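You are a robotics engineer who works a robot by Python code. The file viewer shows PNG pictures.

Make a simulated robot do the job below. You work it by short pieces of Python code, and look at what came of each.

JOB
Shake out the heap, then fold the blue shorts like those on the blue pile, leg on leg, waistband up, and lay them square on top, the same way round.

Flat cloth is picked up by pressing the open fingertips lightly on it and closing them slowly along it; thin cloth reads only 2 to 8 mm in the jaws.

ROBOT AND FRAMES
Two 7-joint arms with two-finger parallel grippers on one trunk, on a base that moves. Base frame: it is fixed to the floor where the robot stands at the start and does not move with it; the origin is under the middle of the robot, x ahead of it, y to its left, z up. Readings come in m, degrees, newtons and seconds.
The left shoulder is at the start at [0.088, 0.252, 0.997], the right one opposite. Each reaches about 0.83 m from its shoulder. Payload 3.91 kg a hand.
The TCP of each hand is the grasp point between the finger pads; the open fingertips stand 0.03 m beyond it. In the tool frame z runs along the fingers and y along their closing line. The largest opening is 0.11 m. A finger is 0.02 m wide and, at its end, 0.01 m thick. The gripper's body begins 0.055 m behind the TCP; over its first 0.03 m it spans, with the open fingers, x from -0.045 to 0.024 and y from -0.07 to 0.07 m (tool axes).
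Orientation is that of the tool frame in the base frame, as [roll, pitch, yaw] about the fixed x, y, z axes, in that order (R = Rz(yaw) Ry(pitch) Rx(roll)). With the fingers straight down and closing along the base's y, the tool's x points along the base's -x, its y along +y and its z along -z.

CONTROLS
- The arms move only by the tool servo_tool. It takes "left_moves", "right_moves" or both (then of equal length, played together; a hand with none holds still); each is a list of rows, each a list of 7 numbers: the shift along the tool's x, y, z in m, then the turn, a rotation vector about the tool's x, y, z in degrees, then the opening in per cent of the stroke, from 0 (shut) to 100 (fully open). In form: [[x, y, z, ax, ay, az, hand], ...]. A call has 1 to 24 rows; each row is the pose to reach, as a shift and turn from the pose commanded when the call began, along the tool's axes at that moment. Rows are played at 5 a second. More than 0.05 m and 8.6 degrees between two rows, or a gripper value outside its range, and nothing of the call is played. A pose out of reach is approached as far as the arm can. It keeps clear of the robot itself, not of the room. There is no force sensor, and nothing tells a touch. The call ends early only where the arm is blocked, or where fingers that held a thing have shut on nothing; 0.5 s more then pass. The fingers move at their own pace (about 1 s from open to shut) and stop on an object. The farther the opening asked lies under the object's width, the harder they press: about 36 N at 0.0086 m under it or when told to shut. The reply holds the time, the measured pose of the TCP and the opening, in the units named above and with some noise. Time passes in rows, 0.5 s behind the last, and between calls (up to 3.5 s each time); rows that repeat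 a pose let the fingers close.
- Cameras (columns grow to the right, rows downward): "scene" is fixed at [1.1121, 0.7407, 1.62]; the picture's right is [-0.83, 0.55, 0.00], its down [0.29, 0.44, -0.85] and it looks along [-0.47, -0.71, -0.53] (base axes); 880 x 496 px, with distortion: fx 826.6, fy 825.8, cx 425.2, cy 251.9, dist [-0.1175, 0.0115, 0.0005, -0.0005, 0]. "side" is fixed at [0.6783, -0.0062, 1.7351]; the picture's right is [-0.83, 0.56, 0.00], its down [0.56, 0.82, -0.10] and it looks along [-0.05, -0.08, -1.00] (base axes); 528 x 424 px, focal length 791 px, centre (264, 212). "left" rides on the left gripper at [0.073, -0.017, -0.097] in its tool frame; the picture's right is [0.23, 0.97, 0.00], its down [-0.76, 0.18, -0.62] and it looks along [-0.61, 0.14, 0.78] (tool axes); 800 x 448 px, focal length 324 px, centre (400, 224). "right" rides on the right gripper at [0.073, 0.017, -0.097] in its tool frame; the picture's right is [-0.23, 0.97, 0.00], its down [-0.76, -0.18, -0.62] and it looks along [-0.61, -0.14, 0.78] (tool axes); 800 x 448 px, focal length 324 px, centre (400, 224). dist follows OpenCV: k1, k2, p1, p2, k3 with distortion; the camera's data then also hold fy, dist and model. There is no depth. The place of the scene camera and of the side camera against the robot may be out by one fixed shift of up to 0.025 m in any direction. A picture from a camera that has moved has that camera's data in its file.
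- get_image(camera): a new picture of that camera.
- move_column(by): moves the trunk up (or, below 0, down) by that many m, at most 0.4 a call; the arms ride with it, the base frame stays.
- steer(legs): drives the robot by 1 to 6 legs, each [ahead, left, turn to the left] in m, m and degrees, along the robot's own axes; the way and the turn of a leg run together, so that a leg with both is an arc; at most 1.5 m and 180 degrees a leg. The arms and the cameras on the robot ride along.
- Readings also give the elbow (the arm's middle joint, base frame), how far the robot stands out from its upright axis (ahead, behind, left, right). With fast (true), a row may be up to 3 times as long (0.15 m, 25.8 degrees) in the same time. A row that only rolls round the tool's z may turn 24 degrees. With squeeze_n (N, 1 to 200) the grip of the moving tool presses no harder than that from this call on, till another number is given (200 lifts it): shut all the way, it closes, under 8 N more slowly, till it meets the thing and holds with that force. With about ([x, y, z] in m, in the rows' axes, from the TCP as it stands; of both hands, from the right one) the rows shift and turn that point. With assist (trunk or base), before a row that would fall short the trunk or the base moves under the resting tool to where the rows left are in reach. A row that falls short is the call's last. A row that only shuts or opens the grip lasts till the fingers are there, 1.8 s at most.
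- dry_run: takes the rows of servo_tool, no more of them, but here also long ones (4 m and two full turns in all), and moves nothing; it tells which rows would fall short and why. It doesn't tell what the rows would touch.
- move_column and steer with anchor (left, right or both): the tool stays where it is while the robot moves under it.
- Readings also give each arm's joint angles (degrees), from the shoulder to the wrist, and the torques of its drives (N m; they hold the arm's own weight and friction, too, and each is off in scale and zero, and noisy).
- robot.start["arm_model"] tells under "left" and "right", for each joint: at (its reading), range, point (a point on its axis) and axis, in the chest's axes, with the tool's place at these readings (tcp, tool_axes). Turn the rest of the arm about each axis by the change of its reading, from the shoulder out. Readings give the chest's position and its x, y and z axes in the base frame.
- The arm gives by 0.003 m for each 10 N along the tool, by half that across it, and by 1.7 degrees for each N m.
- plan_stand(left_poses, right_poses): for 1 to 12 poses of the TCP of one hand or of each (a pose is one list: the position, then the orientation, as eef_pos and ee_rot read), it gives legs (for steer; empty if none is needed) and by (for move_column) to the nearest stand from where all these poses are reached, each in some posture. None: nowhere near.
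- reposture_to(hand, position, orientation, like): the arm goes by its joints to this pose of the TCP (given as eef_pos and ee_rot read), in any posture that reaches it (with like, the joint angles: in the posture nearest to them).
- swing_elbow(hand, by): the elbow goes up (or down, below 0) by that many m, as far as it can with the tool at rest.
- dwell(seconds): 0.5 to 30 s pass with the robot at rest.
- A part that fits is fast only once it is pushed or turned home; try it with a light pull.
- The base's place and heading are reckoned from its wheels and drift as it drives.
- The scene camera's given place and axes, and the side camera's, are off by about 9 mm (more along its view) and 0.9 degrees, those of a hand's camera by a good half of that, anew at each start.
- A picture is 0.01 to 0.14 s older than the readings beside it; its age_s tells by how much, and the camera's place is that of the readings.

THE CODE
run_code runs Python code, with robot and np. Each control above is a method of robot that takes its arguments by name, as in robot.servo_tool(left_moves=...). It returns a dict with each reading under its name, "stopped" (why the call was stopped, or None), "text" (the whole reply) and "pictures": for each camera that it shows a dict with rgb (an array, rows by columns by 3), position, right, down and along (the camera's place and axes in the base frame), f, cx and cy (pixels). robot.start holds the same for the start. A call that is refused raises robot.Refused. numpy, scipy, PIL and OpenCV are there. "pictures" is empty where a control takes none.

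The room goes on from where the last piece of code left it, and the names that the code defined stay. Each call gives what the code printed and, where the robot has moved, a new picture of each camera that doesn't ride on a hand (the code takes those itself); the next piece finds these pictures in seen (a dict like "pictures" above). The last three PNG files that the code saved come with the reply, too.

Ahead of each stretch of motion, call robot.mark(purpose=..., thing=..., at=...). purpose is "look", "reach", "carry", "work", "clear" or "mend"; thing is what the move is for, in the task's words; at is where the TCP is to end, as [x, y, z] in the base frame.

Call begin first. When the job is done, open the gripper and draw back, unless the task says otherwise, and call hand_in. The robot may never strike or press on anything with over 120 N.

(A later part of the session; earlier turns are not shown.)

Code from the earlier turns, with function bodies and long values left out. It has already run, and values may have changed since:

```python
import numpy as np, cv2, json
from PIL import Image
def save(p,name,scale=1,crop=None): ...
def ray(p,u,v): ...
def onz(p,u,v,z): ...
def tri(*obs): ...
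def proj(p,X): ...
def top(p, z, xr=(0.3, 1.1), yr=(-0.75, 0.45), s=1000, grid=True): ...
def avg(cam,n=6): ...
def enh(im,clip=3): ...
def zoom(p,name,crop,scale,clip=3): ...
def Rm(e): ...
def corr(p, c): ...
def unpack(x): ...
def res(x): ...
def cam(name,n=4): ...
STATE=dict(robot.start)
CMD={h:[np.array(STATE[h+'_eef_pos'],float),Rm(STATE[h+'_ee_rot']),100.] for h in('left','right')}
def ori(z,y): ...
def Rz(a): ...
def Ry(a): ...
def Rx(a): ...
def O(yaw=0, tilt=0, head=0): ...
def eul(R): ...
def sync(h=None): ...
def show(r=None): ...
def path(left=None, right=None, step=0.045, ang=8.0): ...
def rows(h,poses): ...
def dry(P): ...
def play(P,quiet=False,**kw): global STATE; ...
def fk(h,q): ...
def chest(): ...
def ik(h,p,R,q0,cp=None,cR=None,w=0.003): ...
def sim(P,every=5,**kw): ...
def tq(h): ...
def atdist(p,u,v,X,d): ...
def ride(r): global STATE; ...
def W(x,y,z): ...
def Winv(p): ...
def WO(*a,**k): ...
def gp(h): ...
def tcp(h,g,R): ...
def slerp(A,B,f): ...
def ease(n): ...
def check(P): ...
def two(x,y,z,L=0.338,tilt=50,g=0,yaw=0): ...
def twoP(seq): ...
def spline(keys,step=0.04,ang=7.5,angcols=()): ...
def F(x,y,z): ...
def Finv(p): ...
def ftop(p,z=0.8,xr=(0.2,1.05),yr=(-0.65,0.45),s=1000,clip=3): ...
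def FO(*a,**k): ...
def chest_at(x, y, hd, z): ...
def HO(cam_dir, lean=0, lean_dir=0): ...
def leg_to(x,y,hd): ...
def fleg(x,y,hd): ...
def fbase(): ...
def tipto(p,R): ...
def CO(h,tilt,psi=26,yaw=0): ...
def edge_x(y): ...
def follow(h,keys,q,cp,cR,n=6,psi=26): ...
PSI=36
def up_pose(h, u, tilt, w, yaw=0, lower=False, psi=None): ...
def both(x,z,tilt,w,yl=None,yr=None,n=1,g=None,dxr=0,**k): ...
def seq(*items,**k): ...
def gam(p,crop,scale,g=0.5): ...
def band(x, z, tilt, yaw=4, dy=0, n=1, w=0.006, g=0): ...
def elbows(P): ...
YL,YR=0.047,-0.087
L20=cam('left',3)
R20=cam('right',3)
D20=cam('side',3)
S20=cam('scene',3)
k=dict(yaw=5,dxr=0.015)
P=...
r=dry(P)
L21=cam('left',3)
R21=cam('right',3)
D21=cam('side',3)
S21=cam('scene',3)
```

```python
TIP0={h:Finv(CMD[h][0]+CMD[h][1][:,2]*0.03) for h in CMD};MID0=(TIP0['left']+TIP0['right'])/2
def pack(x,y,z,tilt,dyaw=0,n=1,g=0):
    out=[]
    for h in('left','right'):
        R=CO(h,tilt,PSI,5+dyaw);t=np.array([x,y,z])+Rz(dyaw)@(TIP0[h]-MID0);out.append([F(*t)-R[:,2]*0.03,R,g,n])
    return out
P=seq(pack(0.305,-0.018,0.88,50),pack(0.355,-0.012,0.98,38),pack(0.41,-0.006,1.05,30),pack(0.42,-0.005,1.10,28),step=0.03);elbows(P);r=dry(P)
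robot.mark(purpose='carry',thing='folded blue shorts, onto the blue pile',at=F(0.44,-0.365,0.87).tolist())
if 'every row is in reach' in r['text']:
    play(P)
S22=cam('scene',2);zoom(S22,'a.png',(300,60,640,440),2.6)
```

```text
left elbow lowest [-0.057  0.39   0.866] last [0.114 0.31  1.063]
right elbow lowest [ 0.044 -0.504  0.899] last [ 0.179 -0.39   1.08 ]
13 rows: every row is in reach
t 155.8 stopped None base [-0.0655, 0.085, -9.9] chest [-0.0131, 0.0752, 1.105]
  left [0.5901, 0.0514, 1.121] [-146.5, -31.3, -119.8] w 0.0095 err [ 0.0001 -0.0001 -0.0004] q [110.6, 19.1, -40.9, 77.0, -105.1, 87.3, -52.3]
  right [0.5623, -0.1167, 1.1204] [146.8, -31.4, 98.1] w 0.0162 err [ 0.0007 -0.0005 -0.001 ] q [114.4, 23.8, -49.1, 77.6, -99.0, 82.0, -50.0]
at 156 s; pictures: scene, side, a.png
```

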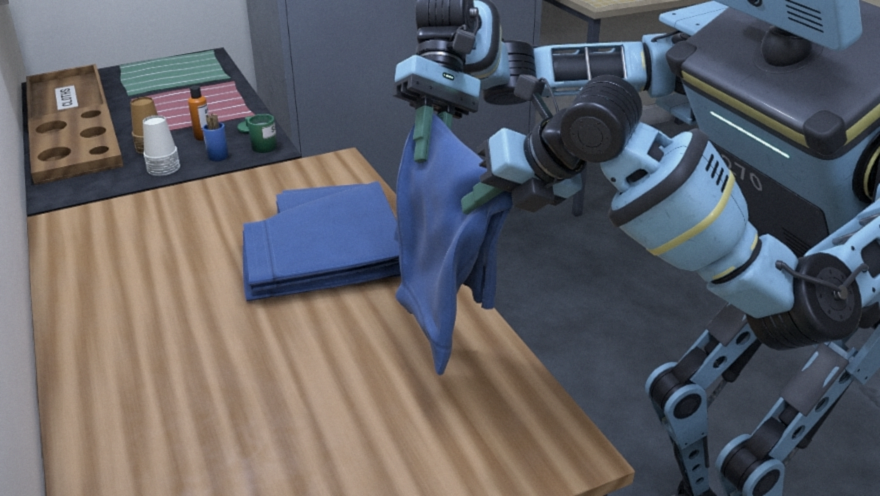

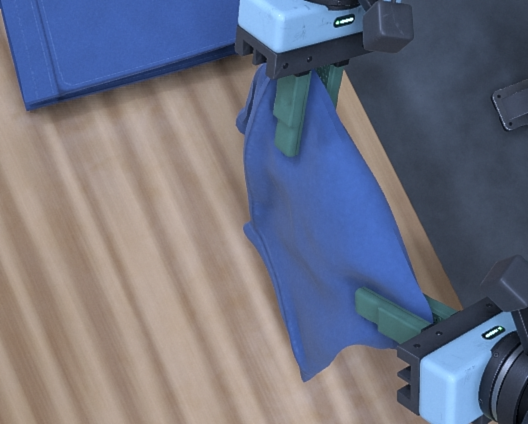

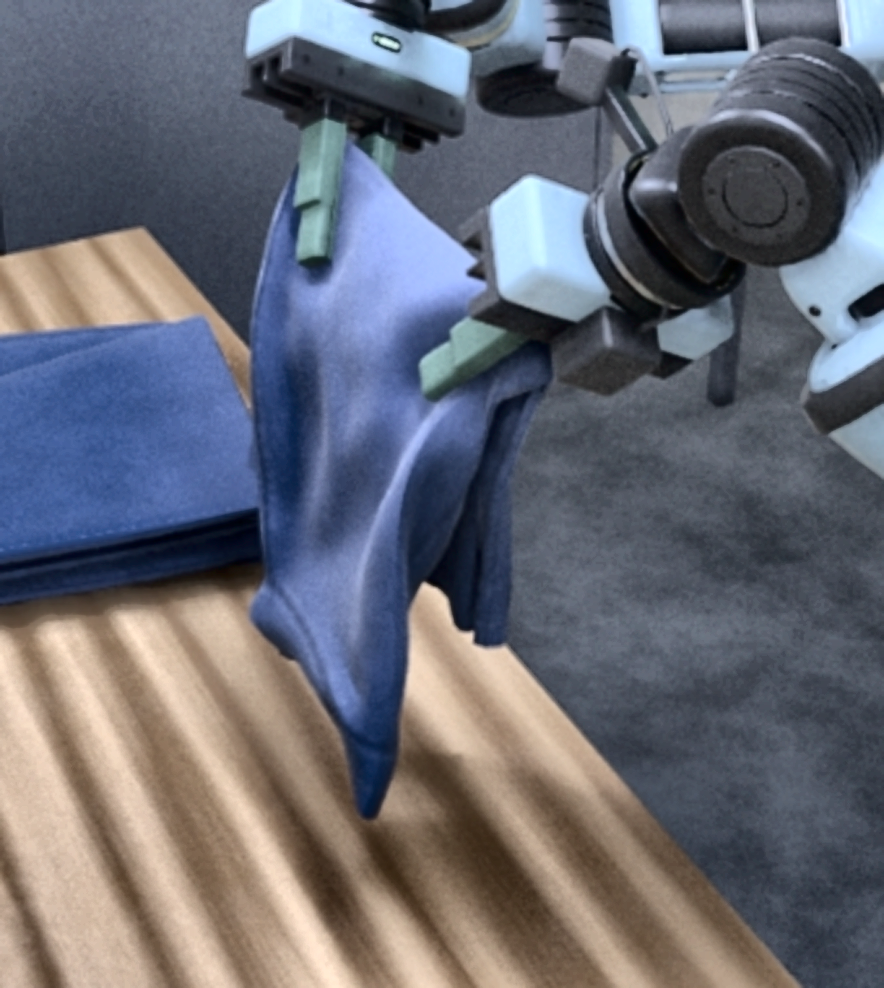

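```python
r=ride(robot.steer(legs=[fleg(-0.058,-0.328,-4.8)]));print(fbase())
tips={h:CMD[h][0]+CMD[h][1][:,2]*0.03 for h in CMD};print([Finv(tips[h]).round(4) for h in CMD])
L23=cam('left',2);R23=cam('right',2);S23=cam('scene',3)
Image.fromarray(cv2.resize(np.vstack([enh(L23['rgb']),enh(R23['rgb'])]),None,fx=1.3,fy=1.3)).save('a.png')
im=zoom(S23,None,(200,0,480,320),3.4).copy()
for h,s in(('left',-1),('right',1)):
    p=np.array(STATE[h+'_eef_pos']);R=Rm(STATE[h+'_ee_rot']);w=STATE[h+'_grip_width']
    for xx in(-.01,.01):
        for yy in(w/2,w/2+0.008):
            uv=(proj(S23,p+R@[xx,s*yy,0.03])+0.5-[200,0])*3.4;cv2.circle(im,tuple(uv.round().astype(int).tolist()),2,(255,0,0),-1)
Image.fromarray(im).save('b.png')
```

```text
t 160.7 stopped None base [0.0369, -0.2103, -20.4] chest [0.088, -0.2321, 1.1049]
  left [0.6769, -0.3661, 1.1209] [-146.9, -31.2, -130.0] w 0.0095 err [0. 0. 0.] q [110.8, 19.1, -41.0, 76.8, -105.0, 87.5, -52.2]
  right [0.6186, -0.5258, 1.1204] [146.8, -31.4, 87.5] w 0.0159 err [0. 0. 0.] q [114.3, 23.8, -49.1, 77.7, -99.1, 81.9, -49.9]
(array([-0.062, -0.323]), -4.7)
[array([ 0.6059, -0.3185,  1.0994]), array([ 0.5964, -0.453 ,  1.099 ])]
at 161 s; pictures: scene, side, a.png, b.png
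```

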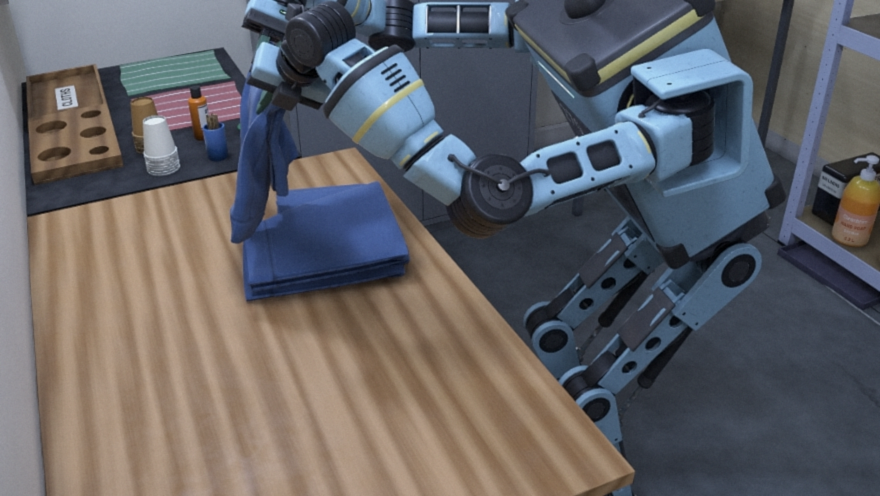

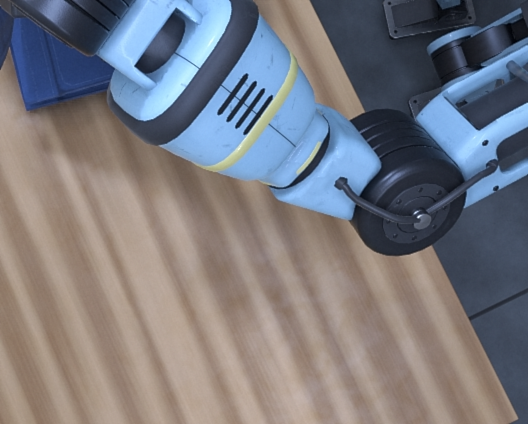

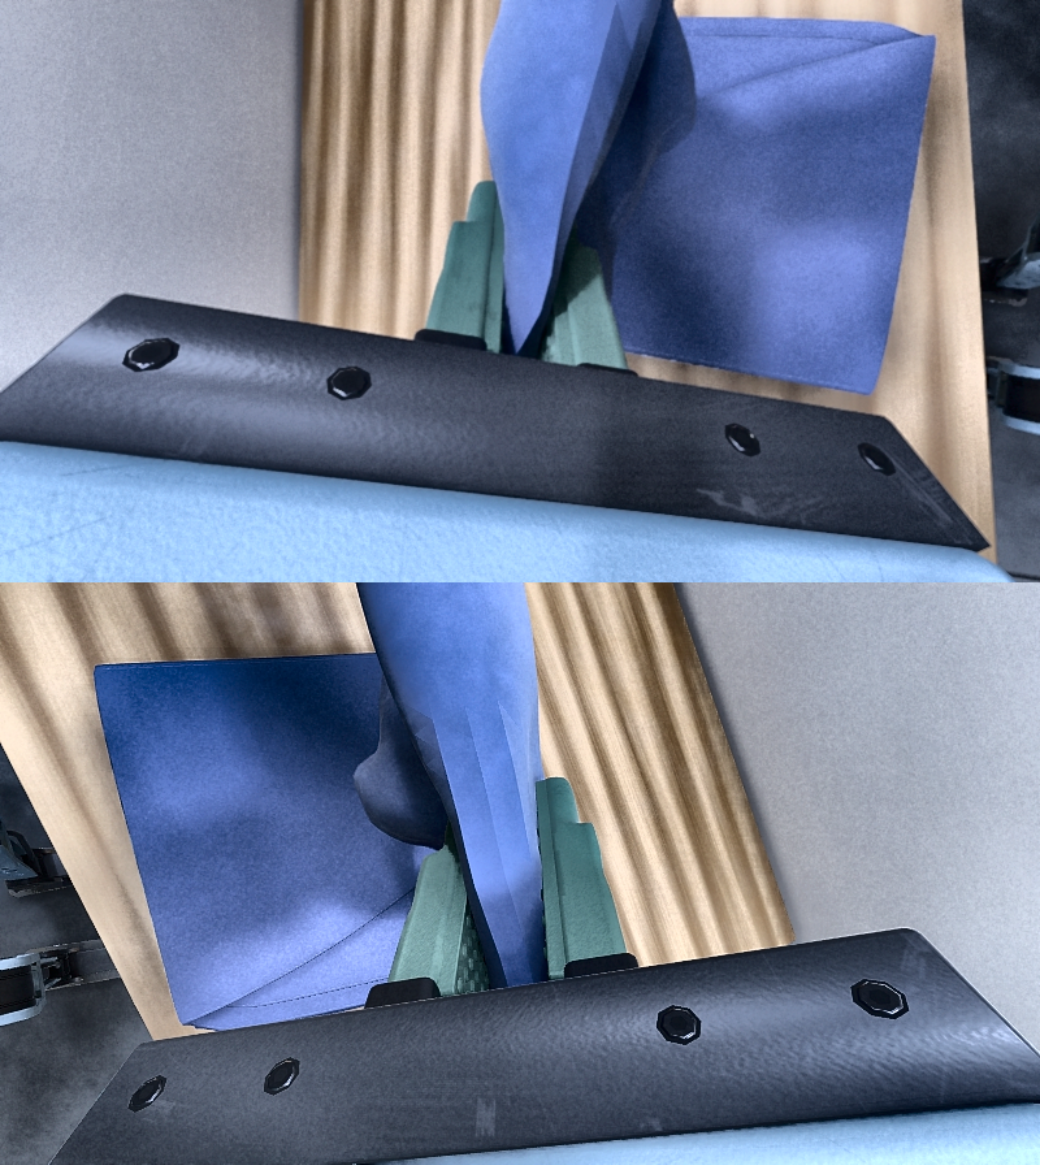

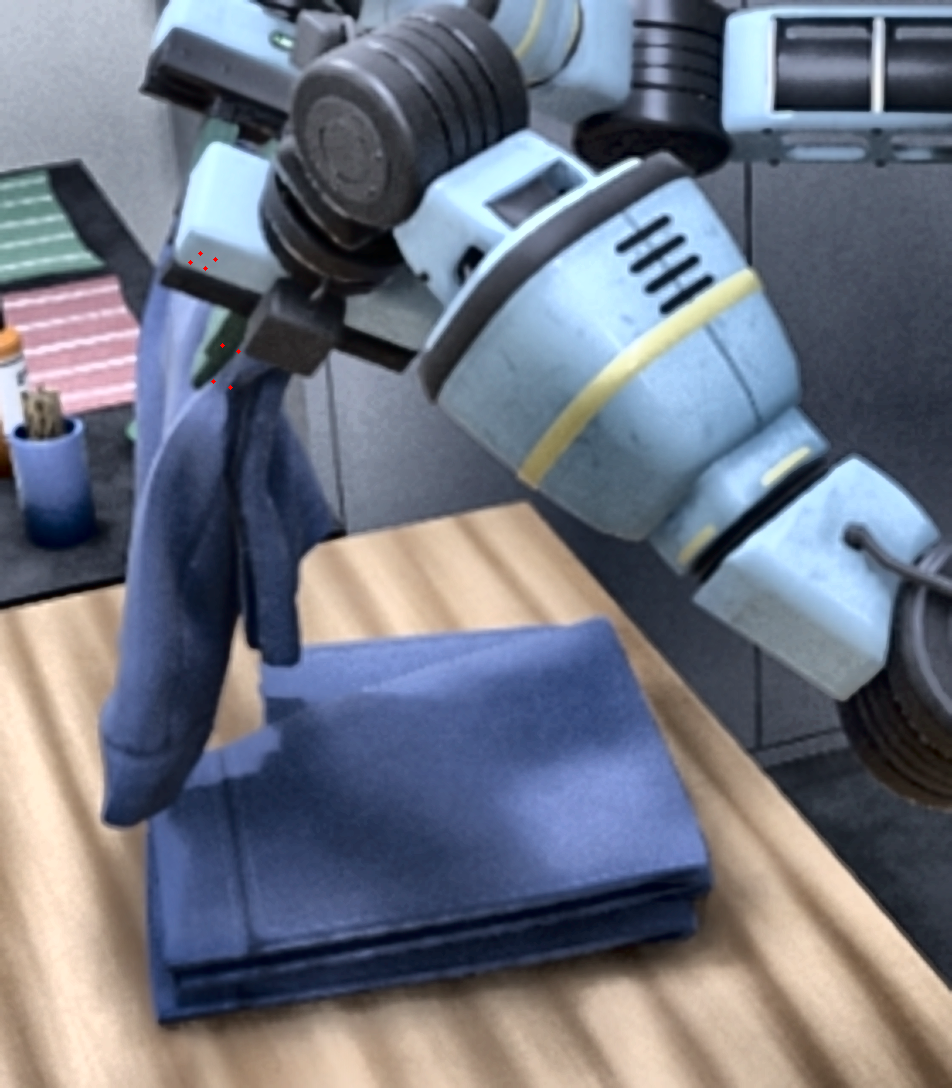

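```python
print(CMD)
print(fbase())
```

```text
{'left': [array([ 0.6769, -0.3661,  1.1209]), array([[-0.54981755, -0.82357153,  0.13939367],
       [-0.65524704,  0.32176464, -0.68346093],
       [ 0.51802701, -0.4671161 , -0.71655465]]), 0.0], 'right': [array([ 0.6186, -0.5258,  1.1204]), array([[ 0.03723136,  0.82352391,  0.56605847],
       [ 0.85273841, -0.32151333,  0.41166296],
       [ 0.52100963,  0.46737303, -0.71422085]]), 0.0]}
(array([-0.062, -0.323]), -4.7)
at 161 s; pictures: none, as the robot has not moved
```

```python
L24=cam('left');R24=cam('right');S24=cam('scene');D24=cam('side')
a=zoom(L24,None,(0,0,800,448),1.5);b=zoom(R24,None,(0,0,800,448),1.5)
Image.fromarray(np.vstack([a,b])).save('a.png')
a=ftop(L24,0.84,(0.25,0.85),(-0.7,-0.1),1000);b=ftop(R24,0.84,(0.25,0.85),(-0.7,-0.1),1000);c=ftop(D24,0.835,(0.25,0.85),(-0.7,-0.1),1000);d=ftop(S24,0.835,(0.25,0.85),(-0.7,-0.1),1000)
Image.fromarray(np.vstack([np.hstack([a,b]),np.hstack([c,d])])).save('b.png')
zoom(S24,'c.png',(150,0,750,400),2)
```

```text
at 162 s; pictures: a.png, b.png, c.png
```

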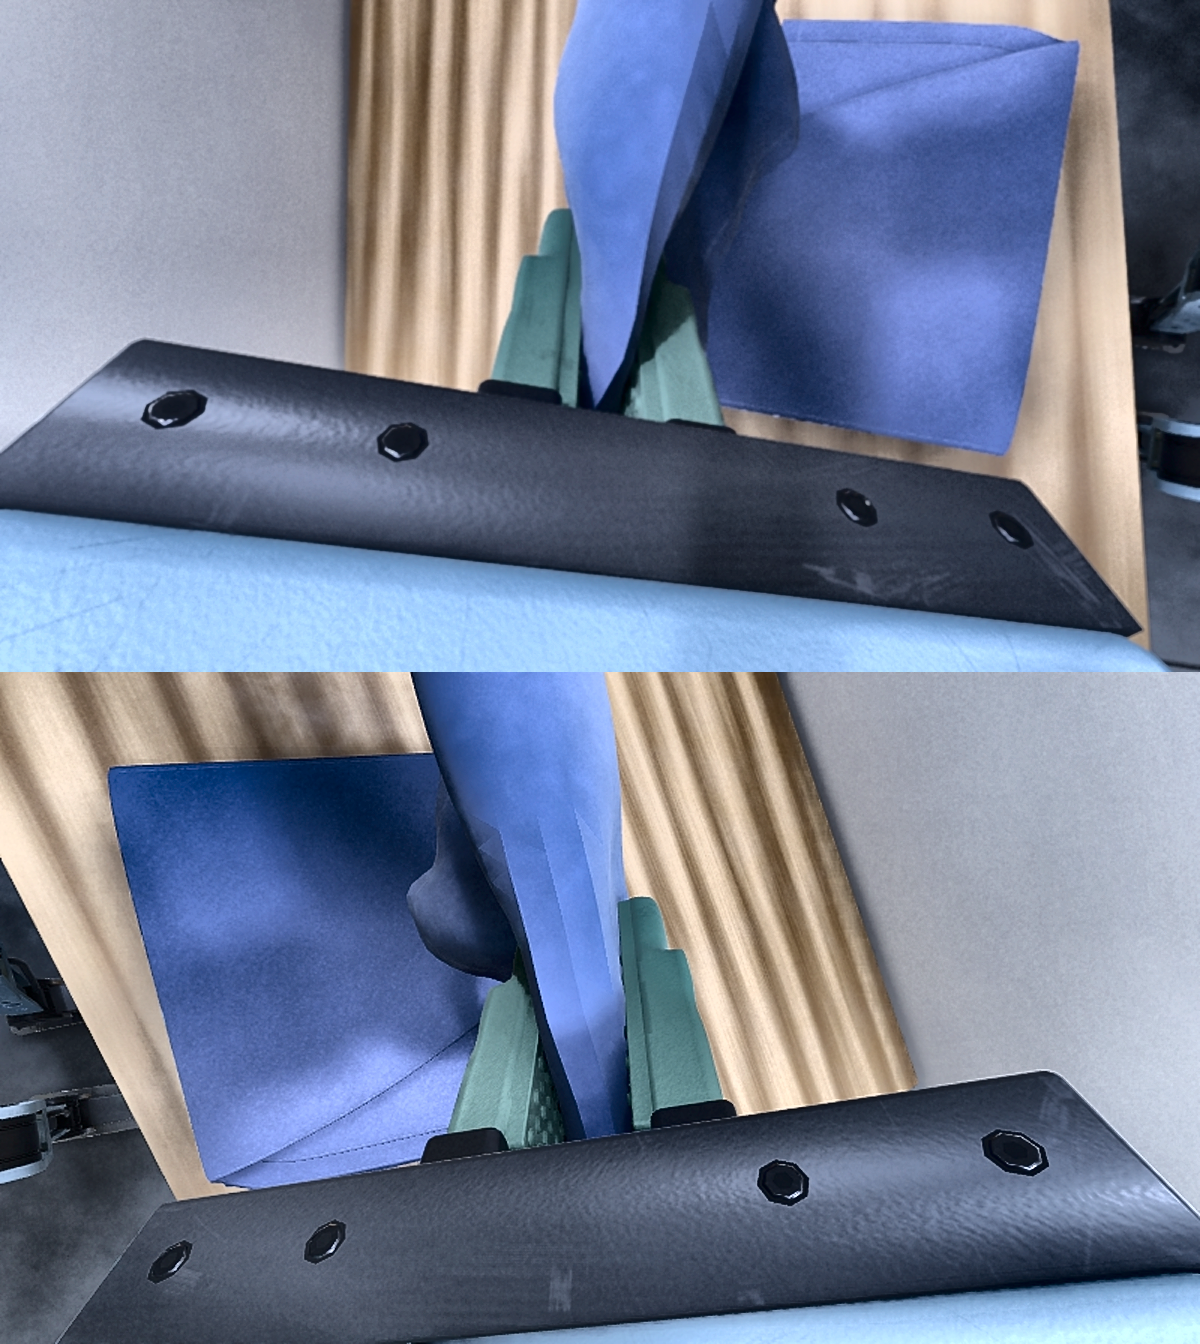

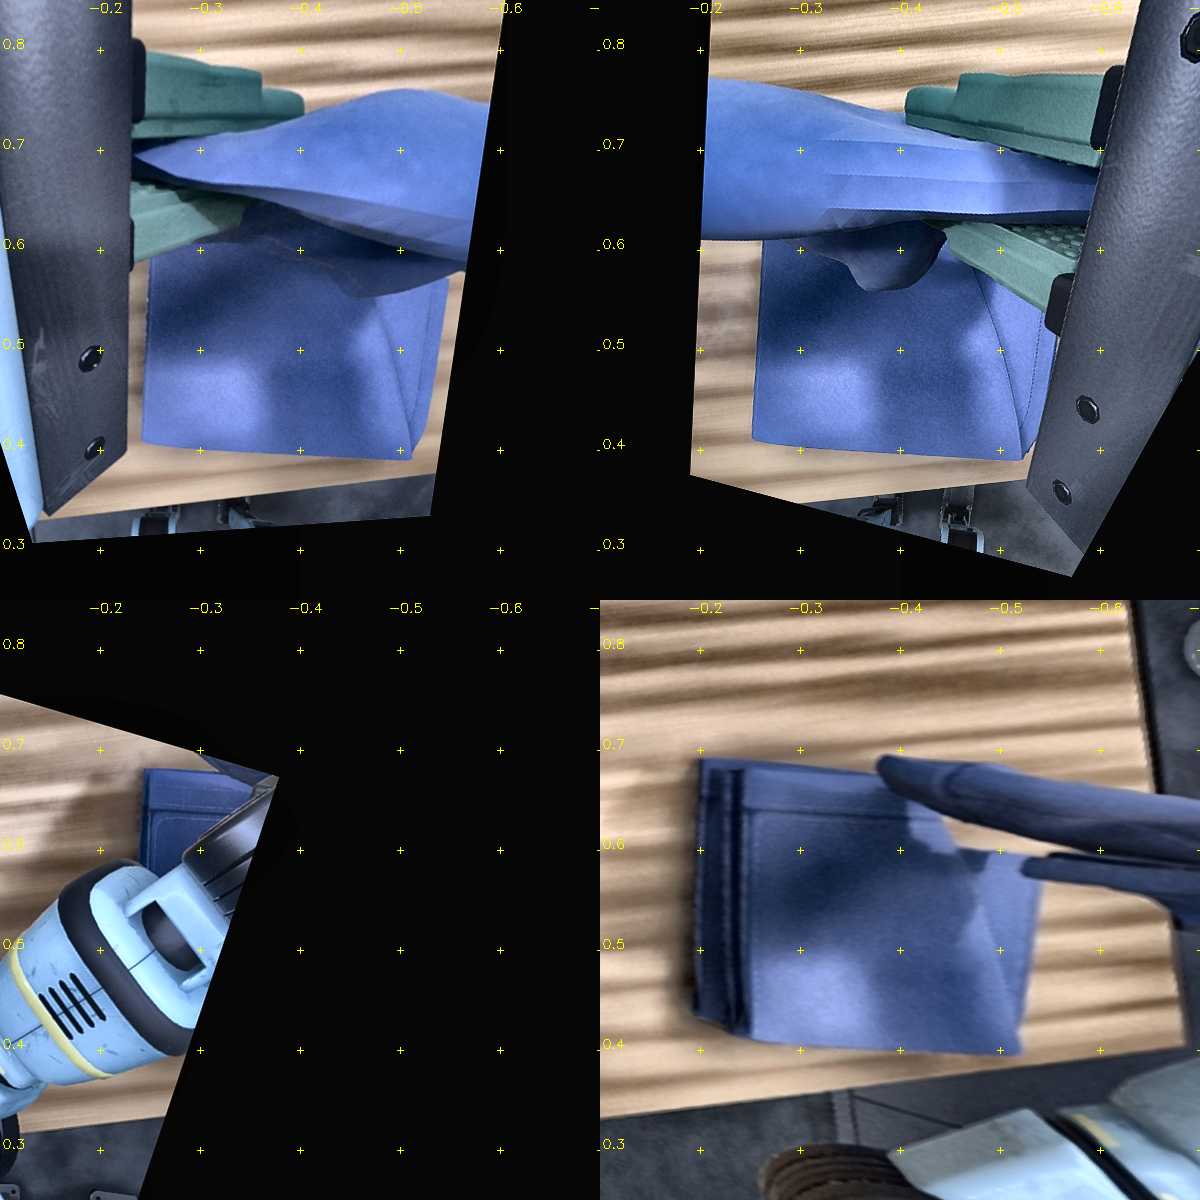

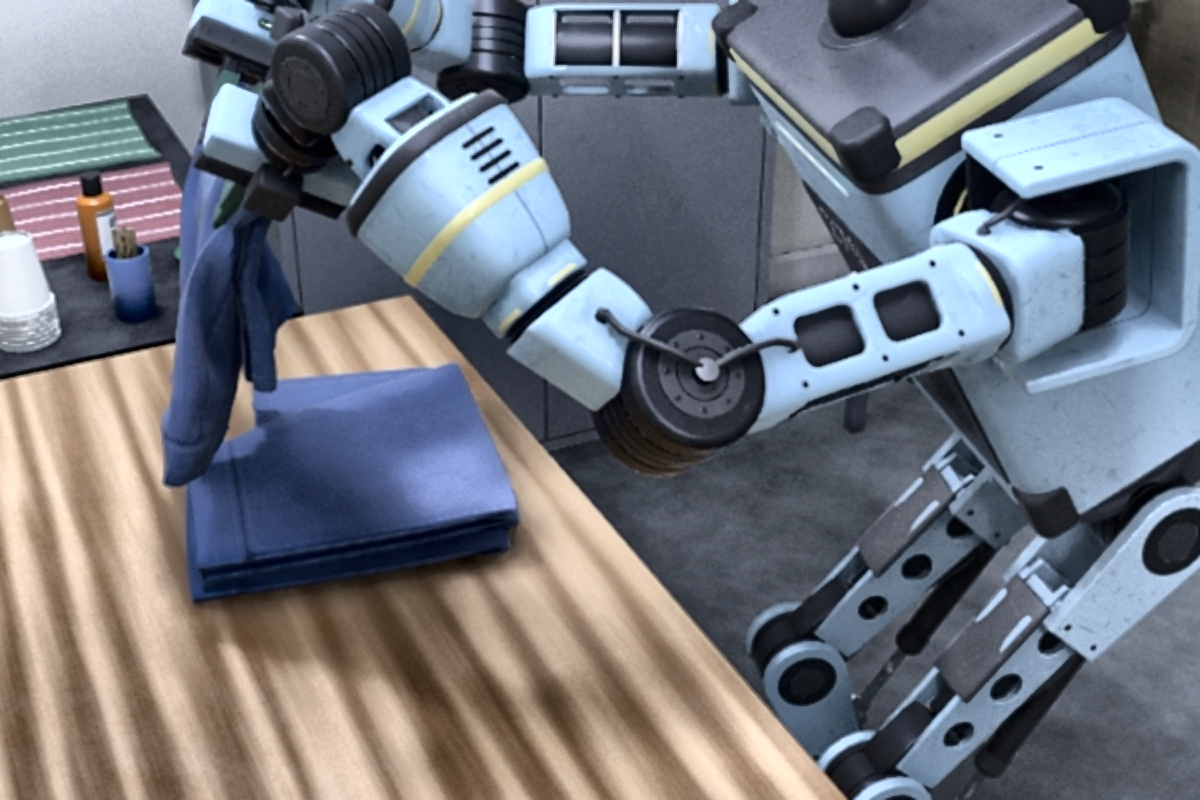

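```python
nl=tri((L24,1005/1.5,454/1.5),(R24,110/1.5,768/1.5-448));nr=tri((L24,1078/1.5,42/1.5),(R24,211/1.5,1180/1.5-448))
print(Finv(nl[0]),nl[1],Finv(nr[0]),nr[1])
for z in(0.83,0.835,0.84):
    print(z,Finv(onz(L24,1005/1.5,454/1.5,z)).round(4),Finv(onz(R24,110/1.5,768/1.5-448,z)).round(4),Finv(onz(L24,1078/1.5,42/1.5,z)).round(4),Finv(onz(R24,211/1.5,1180/1.5-448,z)).round(4))
print('TIP0',TIP0,'MID0',MID0,PSI)
for h in CMD: print(h,Finv(CMD[h][0]+CMD[h][1][:,2]*0.03))
print(pack(0.601,-0.386,1.10,28,-10.5))
show()
print(STATE['text'])
```

```text
[ 0.40210537 -0.23911092  0.8172    ] [0.002, 0.002] [ 0.38001452 -0.52526461  0.8127    ] [0.0009, 0.0009]
0.83 [ 0.4048 -0.2406  0.83  ] [ 0.4086 -0.2467  0.83  ] [ 0.3864 -0.5157  0.83  ] [ 0.3878 -0.5227  0.83  ]
0.835 [ 0.4067 -0.2412  0.835 ] [ 0.4103 -0.2494  0.835 ] [ 0.3885 -0.513   0.835 ] [ 0.3897 -0.5219  0.835 ]
0.84 [ 0.4086 -0.2419  0.84  ] [ 0.412  -0.2521  0.84  ] [ 0.3906 -0.5102  0.84  ] [ 0.3917 -0.5212  0.84  ]
TIP0 {'left': array([0.28419393, 0.04666701, 0.81974139]), 'right': array([ 0.29919393, -0.08733299,  0.81974139])} MID0 [ 0.29169393 -0.02033299  0.81974139] 36
left [ 0.60588216 -0.31853586  1.09940336]
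right [ 0.59640429 -0.45296207  1.09897337]
[[array([ 0.67673096, -0.36624163,  1.12142959]), array([[-0.54983374, -0.82319306,  0.14154875],
       [-0.65447606,  0.31929554, -0.68535498],
       [ 0.51898357, -0.46947156, -0.71431961]]), 0, 1], [array([ 0.6182746 , -0.52597721,  1.12142959]), array([[ 0.0352871 ,  0.82319306,  0.56666393],
       [ 0.85405554, -0.31929554,  0.41065738],
       [ 0.51898357,  0.46947156, -0.71431961]]), 0, 1]]
t 160.7 stopped None base [0.0369, -0.2103, -20.4] chest [0.088, -0.2321, 1.1049]
  left [0.6769, -0.3661, 1.1209] [-146.9, -31.2, -130.0] w 0.0095 err [0. 0. 0.] q [110.8, 19.1, -41.0, 76.8, -105.0, 87.5, -52.2]
  right [0.6186, -0.5258, 1.1204] [146.8, -31.4, 87.5] w 0.0159 err [0. 0. 0.] q [114.3, 23.8, -49.1, 77.7, -99.1, 81.9, -49.9]
time_s: 160.7
left_eef_pos: [0.6769, -0.3661, 1.1209]
left_ee_rot: [-146.9, -31.2, -130.0]
left_grip_width: 0.0095
left_joint angles: [110.8, 19.1, -41.0, 76.8, -105.0, 87.5, -52.2]
left_joint torques: [18.18, -0.07, 5.76, 3.12, 0.17, -0.79, 0.05]
left_elbow: [0.524, -0.0301, 1.065]
right_eef_pos: [0.6186, -0.5258, 1.1204]
right_ee_rot: [146.8, -31.4, 87.5]
right_grip_width: 0.0159
right_joint angles: [114.3, 23.8, -49.1, 77.7, -99.1, 81.9, -49.9]
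right_joint torques: [20.34, 0.09, 7.48, 2.58, 0.26, -0.92, -0.09]
right_elbow: [0.2699, -0.69, 1.083]
trunk travel left (down, up): [-0.359, 0.155]
robot x, y, heading: [0.0369, -0.2103, -20.4]
stands out: [0.69, 0.3, 0.42, 0.44]
chest position: [0.088, -0.2321, 1.1049]
chest axes: [[0.8099, -0.3027, -0.5024], [0.3502, 0.9367, 0.0002], [0.4705, -0.1761, 0.8646]]
at 162 s; pictures: none, as the robot has not moved
```

```python
TOP=0.833;TX,TY,DY=0.454,-0.369,-10.6
def lp(x,h,tilt,n=1): return pack(x,TY-(x-TX)*np.tan(np.radians(2.8)),TOP+h,tilt,DY,n)
W1=[lp(0.66,0.262,44),lp(0.70,0.24,56,3),lp(0.705,0.205,58,2),lp(0.68,0.165,58,2),lp(0.65,0.135,57,2),lp(0.60,0.113,56,3),lp(0.565,0.095,55,2)]
W2=[lp(0.50,0.052,54,3),lp(TX,0.025,54,3)]
P1=seq(*W1,step=0.03);dry(P1);elbows(P1)
P=seq(*(W1+W2),step=0.03);dry(P);elbows(P)
```

```text
17 rows: every row is in reach
left elbow lowest [0.267 0.061 0.905] last [0.267 0.061 0.905]
right elbow lowest [ 0.209 -0.777  0.934] last [ 0.209 -0.777  0.934]
23 rows: every row is in reach
left elbow lowest [0.188 0.095 0.858] last [0.188 0.095 0.858]
right elbow lowest [ 0.132 -0.803  0.888] last [ 0.132 -0.803  0.888]
at 162 s; pictures: scene, side
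```

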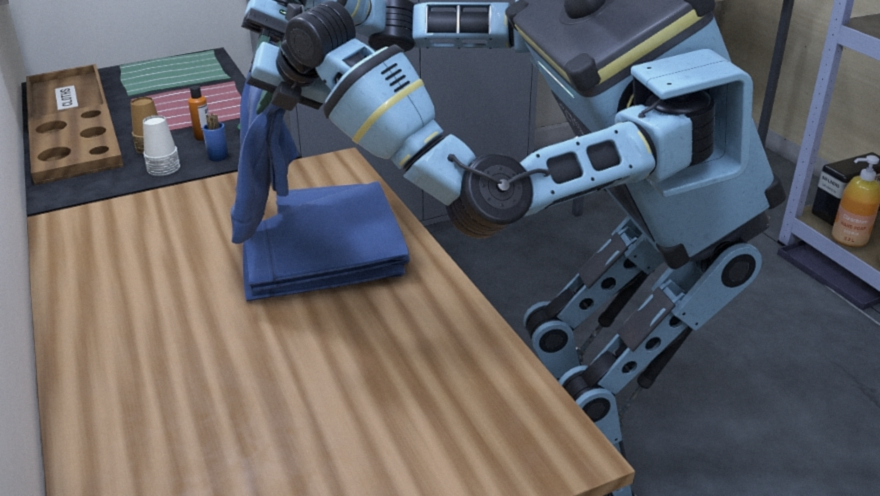

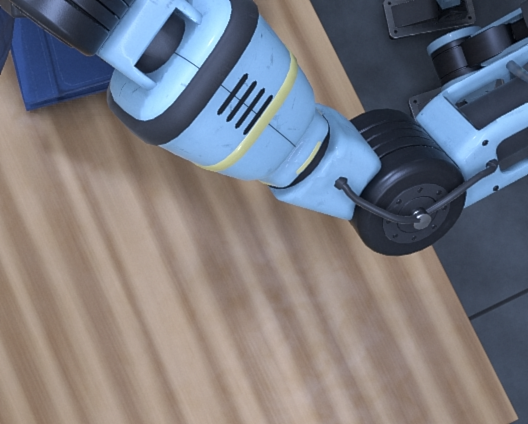

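```python
robot.mark(purpose='carry',thing='folded blue shorts onto the blue pile',at=[float(v) for v in W2[-1][0][0]])
r=play(seq(*W1[:5],step=0.03))
print(Finv(r['left_elbow']),Finv(r['right_elbow']))
L25=cam('left');R25=cam('right');S25=cam('scene')
a=zoom(L25,None,(0,0,800,448),1.3);b=zoom(R25,None,(0,0,800,448),1.3)
Image.fromarray(np.vstack([a,b])).save('a.png')
zoom(S25,'c.png',(130,60,470,330),3.5)
```

```text
t 165.3 stopped None base [0.0369, -0.2104, -20.4] chest [0.0878, -0.2319, 1.1054]
  left [0.7172, -0.3694, 0.9818] [-117.6, -18.4, -142.6] w 0.0095 err [-0.0005 -0.0003  0.0006] q [86.5, 26.0, -42.8, 89.9, -125.5, 52.6, -67.7]
  right [0.6586, -0.5287, 0.9811] [117.2, -18.6, 100.1] w 0.0154 err [-0.0004  0.0001 -0.0001] q [92.4, 28.8, -53.7, 90.1, -126.8, 46.6, -57.6]
[0.31032015 0.02386306 0.9432    ] [ 0.25277322 -0.74405899  0.97      ]
at 166 s; pictures: scene, side, a.png, c.png
```

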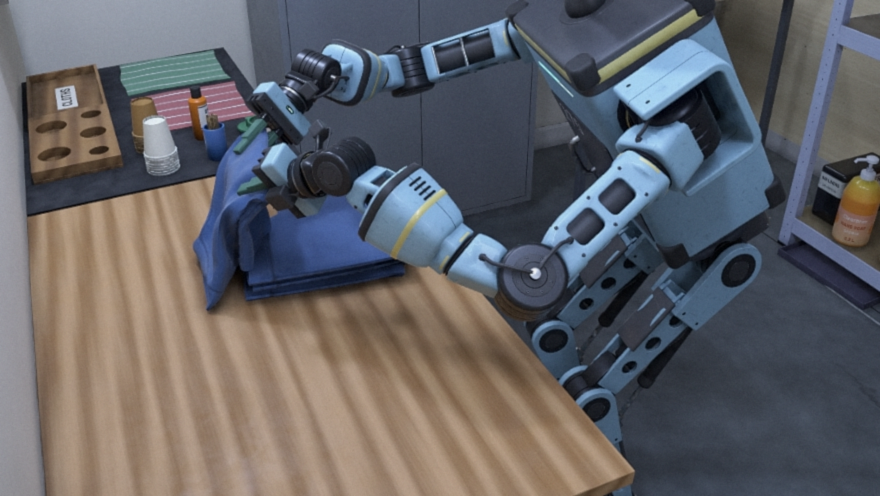

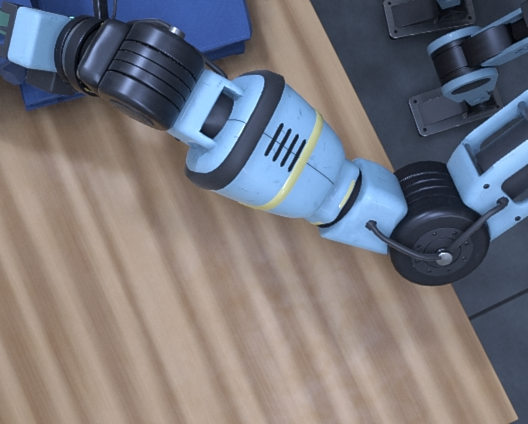

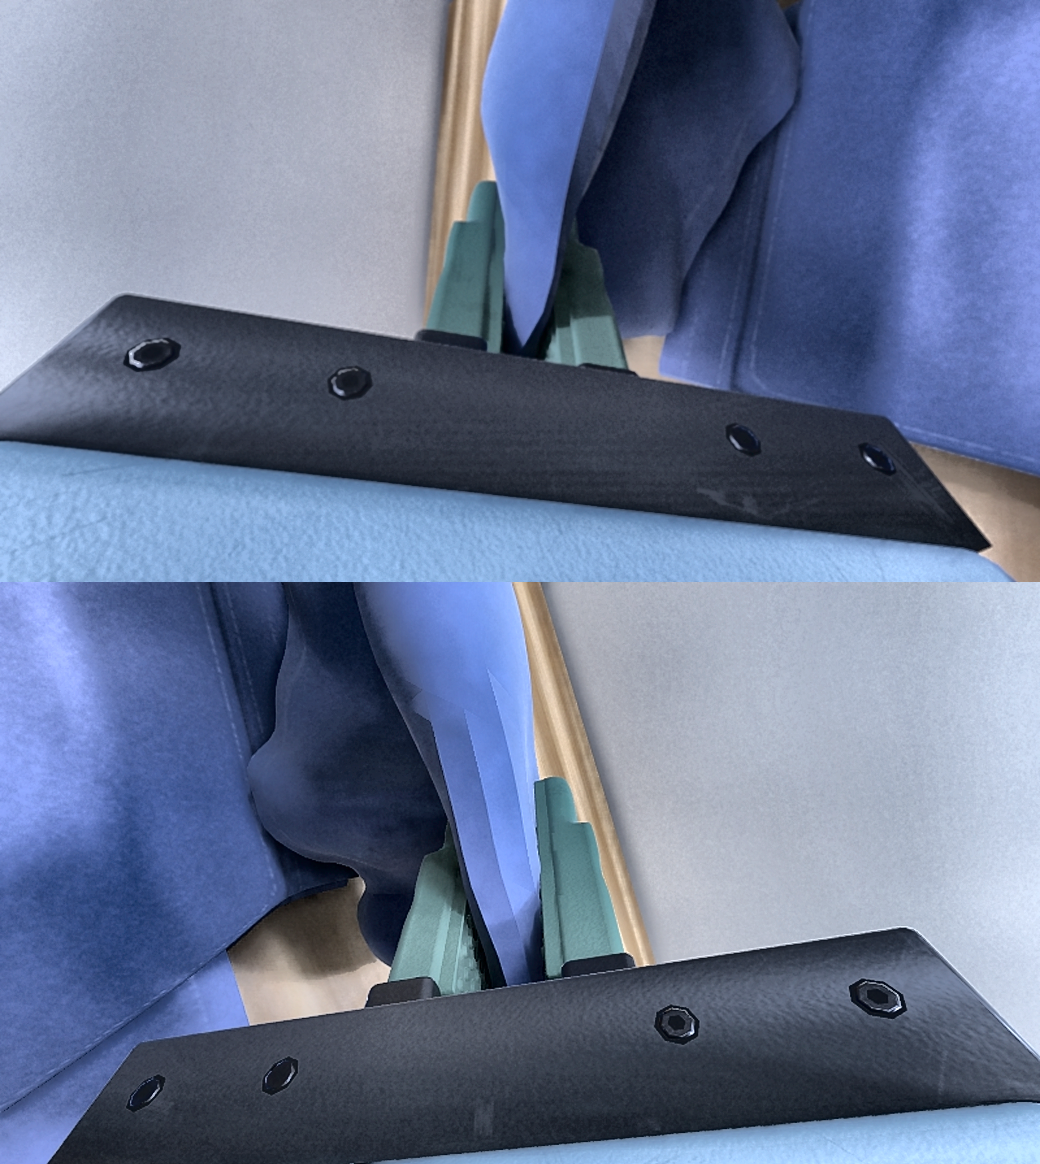

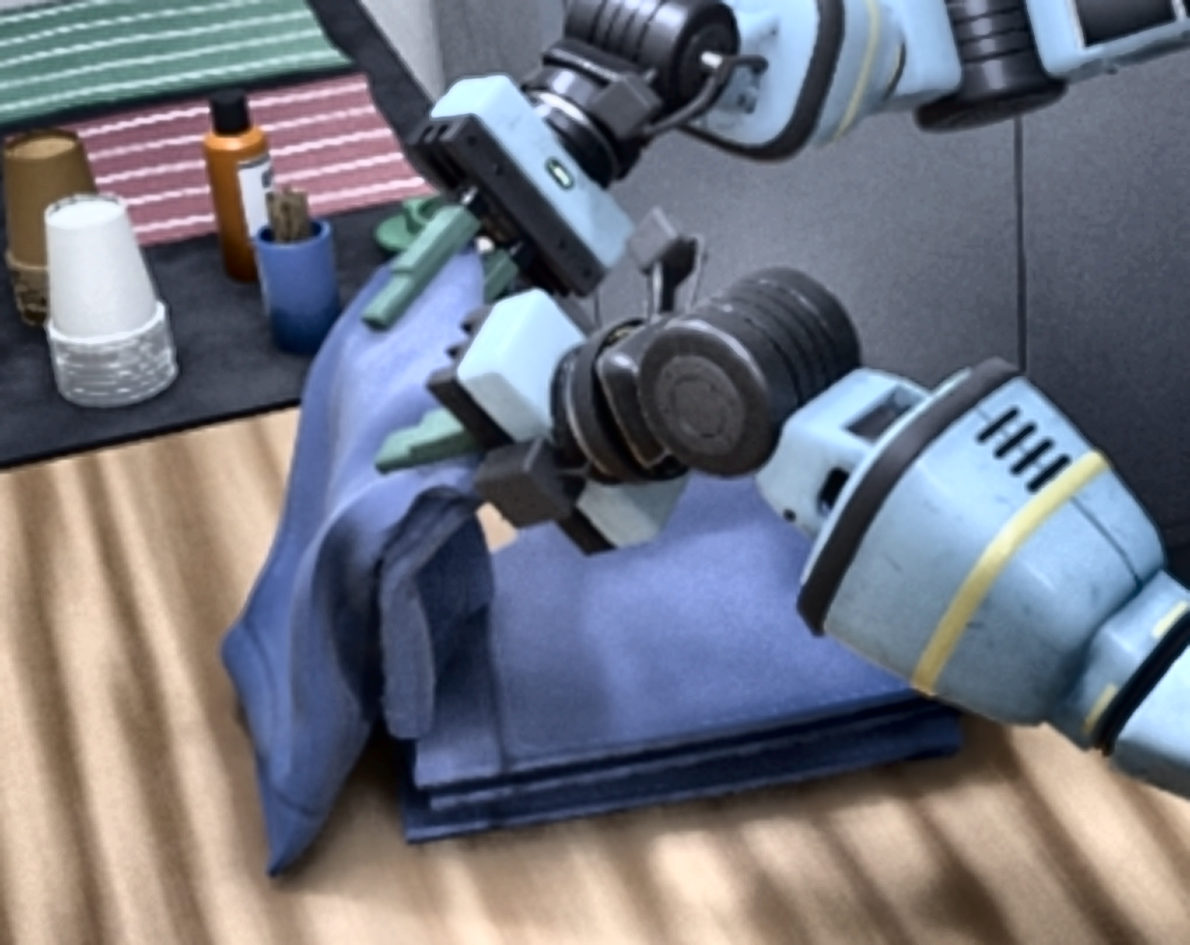

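```python
a=zoom(L25,None,(440,0,720,300),3,4);b=zoom(R25,None,(120,0,400,300),3,4)
Image.fromarray(np.hstack([a,b])).save('a.png')
a=ftop(L25,0.835,(0.45,0.85),(-0.6,-0.2),1500);b=ftop(R25,0.835,(0.45,0.85),(-0.6,-0.2),1500)
Image.fromarray(np.hstack([a,b])).save('b.png')
for l,r_ in [((795,105),(250,765)),((800,50),(262,830)),((797,80),(250,790))]:
    t=tri((L25,l[0]/1.3,l[1]/1.3),(R25,r_[0]/1.3,r_[1]/1.3-448));print(Finv(t[0]),t[1])
t=tri((L25,668/1.3,335/1.3),(S25,130+410/3.5,60+738/3.5));print(Finv(t[0]),t[1])
print(Finv(onz(S25,130+275/3.5,60+875/3.5,0.795)),Finv(onz(S25,130+225/3.5,60+650/3.5,0.795)))
```

```text
[ 0.61716569 -0.3915009   0.8415    ] [0.0007, 0.0007]
[ 0.61724548 -0.42097909  0.8362    ] [0.001, 0.001]
[ 0.61550941 -0.40297726  0.8419    ] [0.001, 0.001]
[ 0.67640086 -0.27814264  0.8353    ] [0.0047, 0.0047]
[ 0.75287639 -0.24880833  0.795     ] [ 0.76213661 -0.45742302  0.795     ]
at 166 s; pictures: a.png, b.png
```

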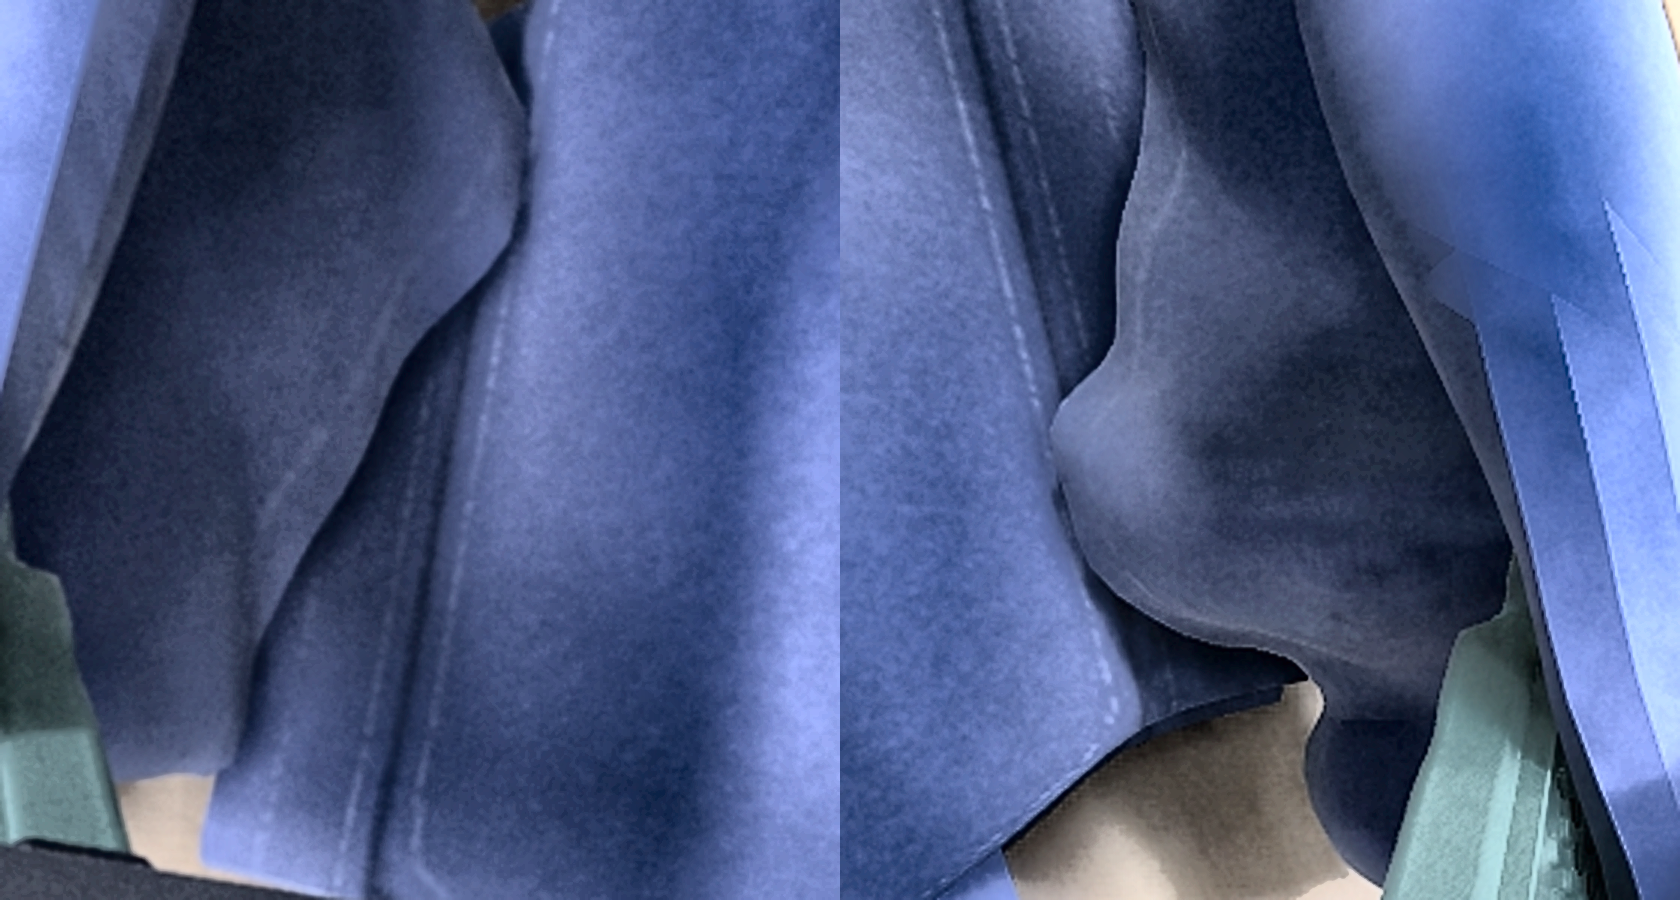

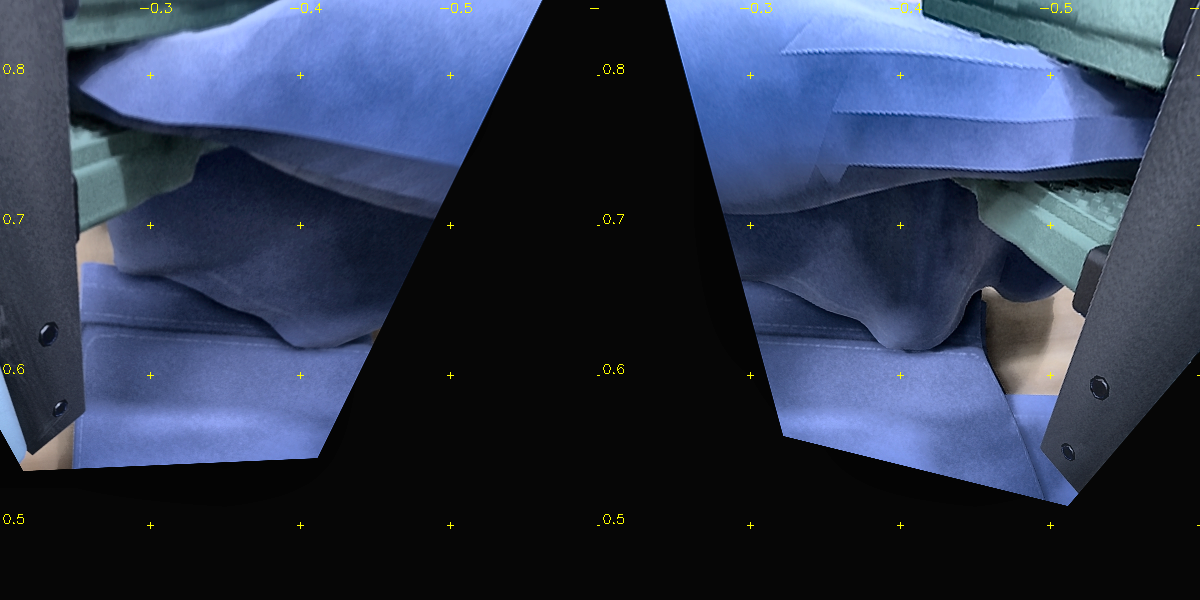

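```python
W=[lp(0.685,0.135,60,2),lp(0.707,0.122,62,1),lp(0.707,0.102,62,2),lp(0.66,0.10,59,3),lp(0.60,0.097,57,3),lp(0.575,0.09,56,2)]
P=seq(*W,step=0.03);r=dry(P);elbows(P)
t=tri((L25,440+205/3,860/3),(S25,130+417/3.5,60+785/3.5));print(Finv(t[0]),t[1])
```

```text
13 rows: every row is in reach
left elbow lowest [0.266 0.055 0.9  ] last [0.266 0.055 0.9  ]
right elbow lowest [ 0.21  -0.772  0.93 ] last [ 0.21  -0.772  0.93 ]
[ 0.67990909 -0.25440781  0.8264    ] [0.0016, 0.0016]
at 166 s; pictures: scene, side
```

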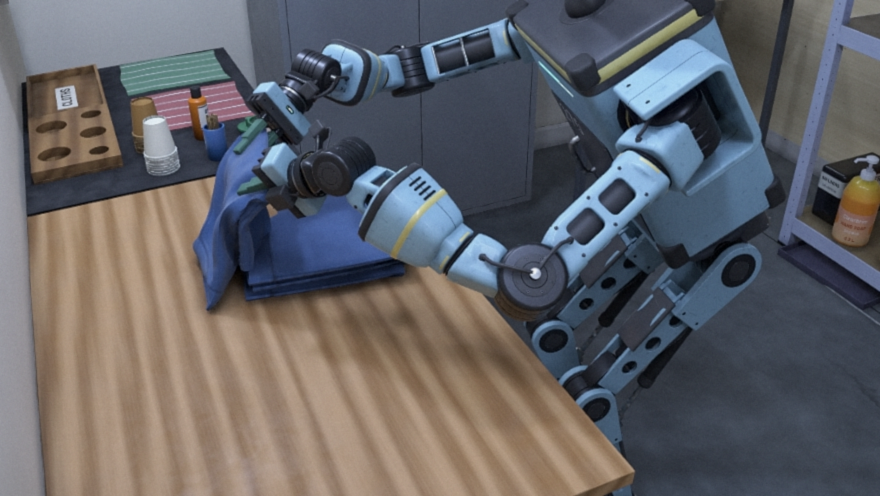

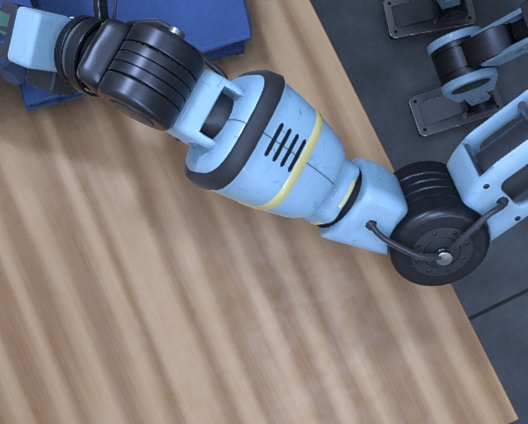

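```python
r=play(P)
print(Finv(r['left_elbow']),Finv(r['right_elbow']))
L26=cam('left');R26=cam('right');S26=cam('scene')
a=zoom(L26,None,(0,0,800,448),1.3);b=zoom(R26,None,(0,0,800,448),1.3)
Image.fromarray(np.vstack([a,b])).save('a.png')
zoom(S26,'c.png',(130,80,470,350),3.5)
```

```text
t 169.1 stopped None base [0.0369, -0.2104, -20.4] chest [0.0878, -0.2319, 1.1054]
  left [0.6466, -0.3453, 0.9362] [-118.4, -19.2, -142.5] w 0.0095 err [-0.0001  0.0001 -0.0004] q [75.0, 31.7, -42.5, 107.1, -133.9, 53.2, -57.9]
  right [0.5877, -0.5048, 0.9368] [118.6, -19.0, 99.7] w 0.0153 err [-0.0003  0.0002  0.0002] q [81.4, 34.6, -52.0, 107.4, -137.2, 49.8, -47.7]
[0.26639824 0.0574301  0.9027    ] [ 0.20976857 -0.77214387  0.93      ]
at 169 s; pictures: scene, side, a.png, c.png
```

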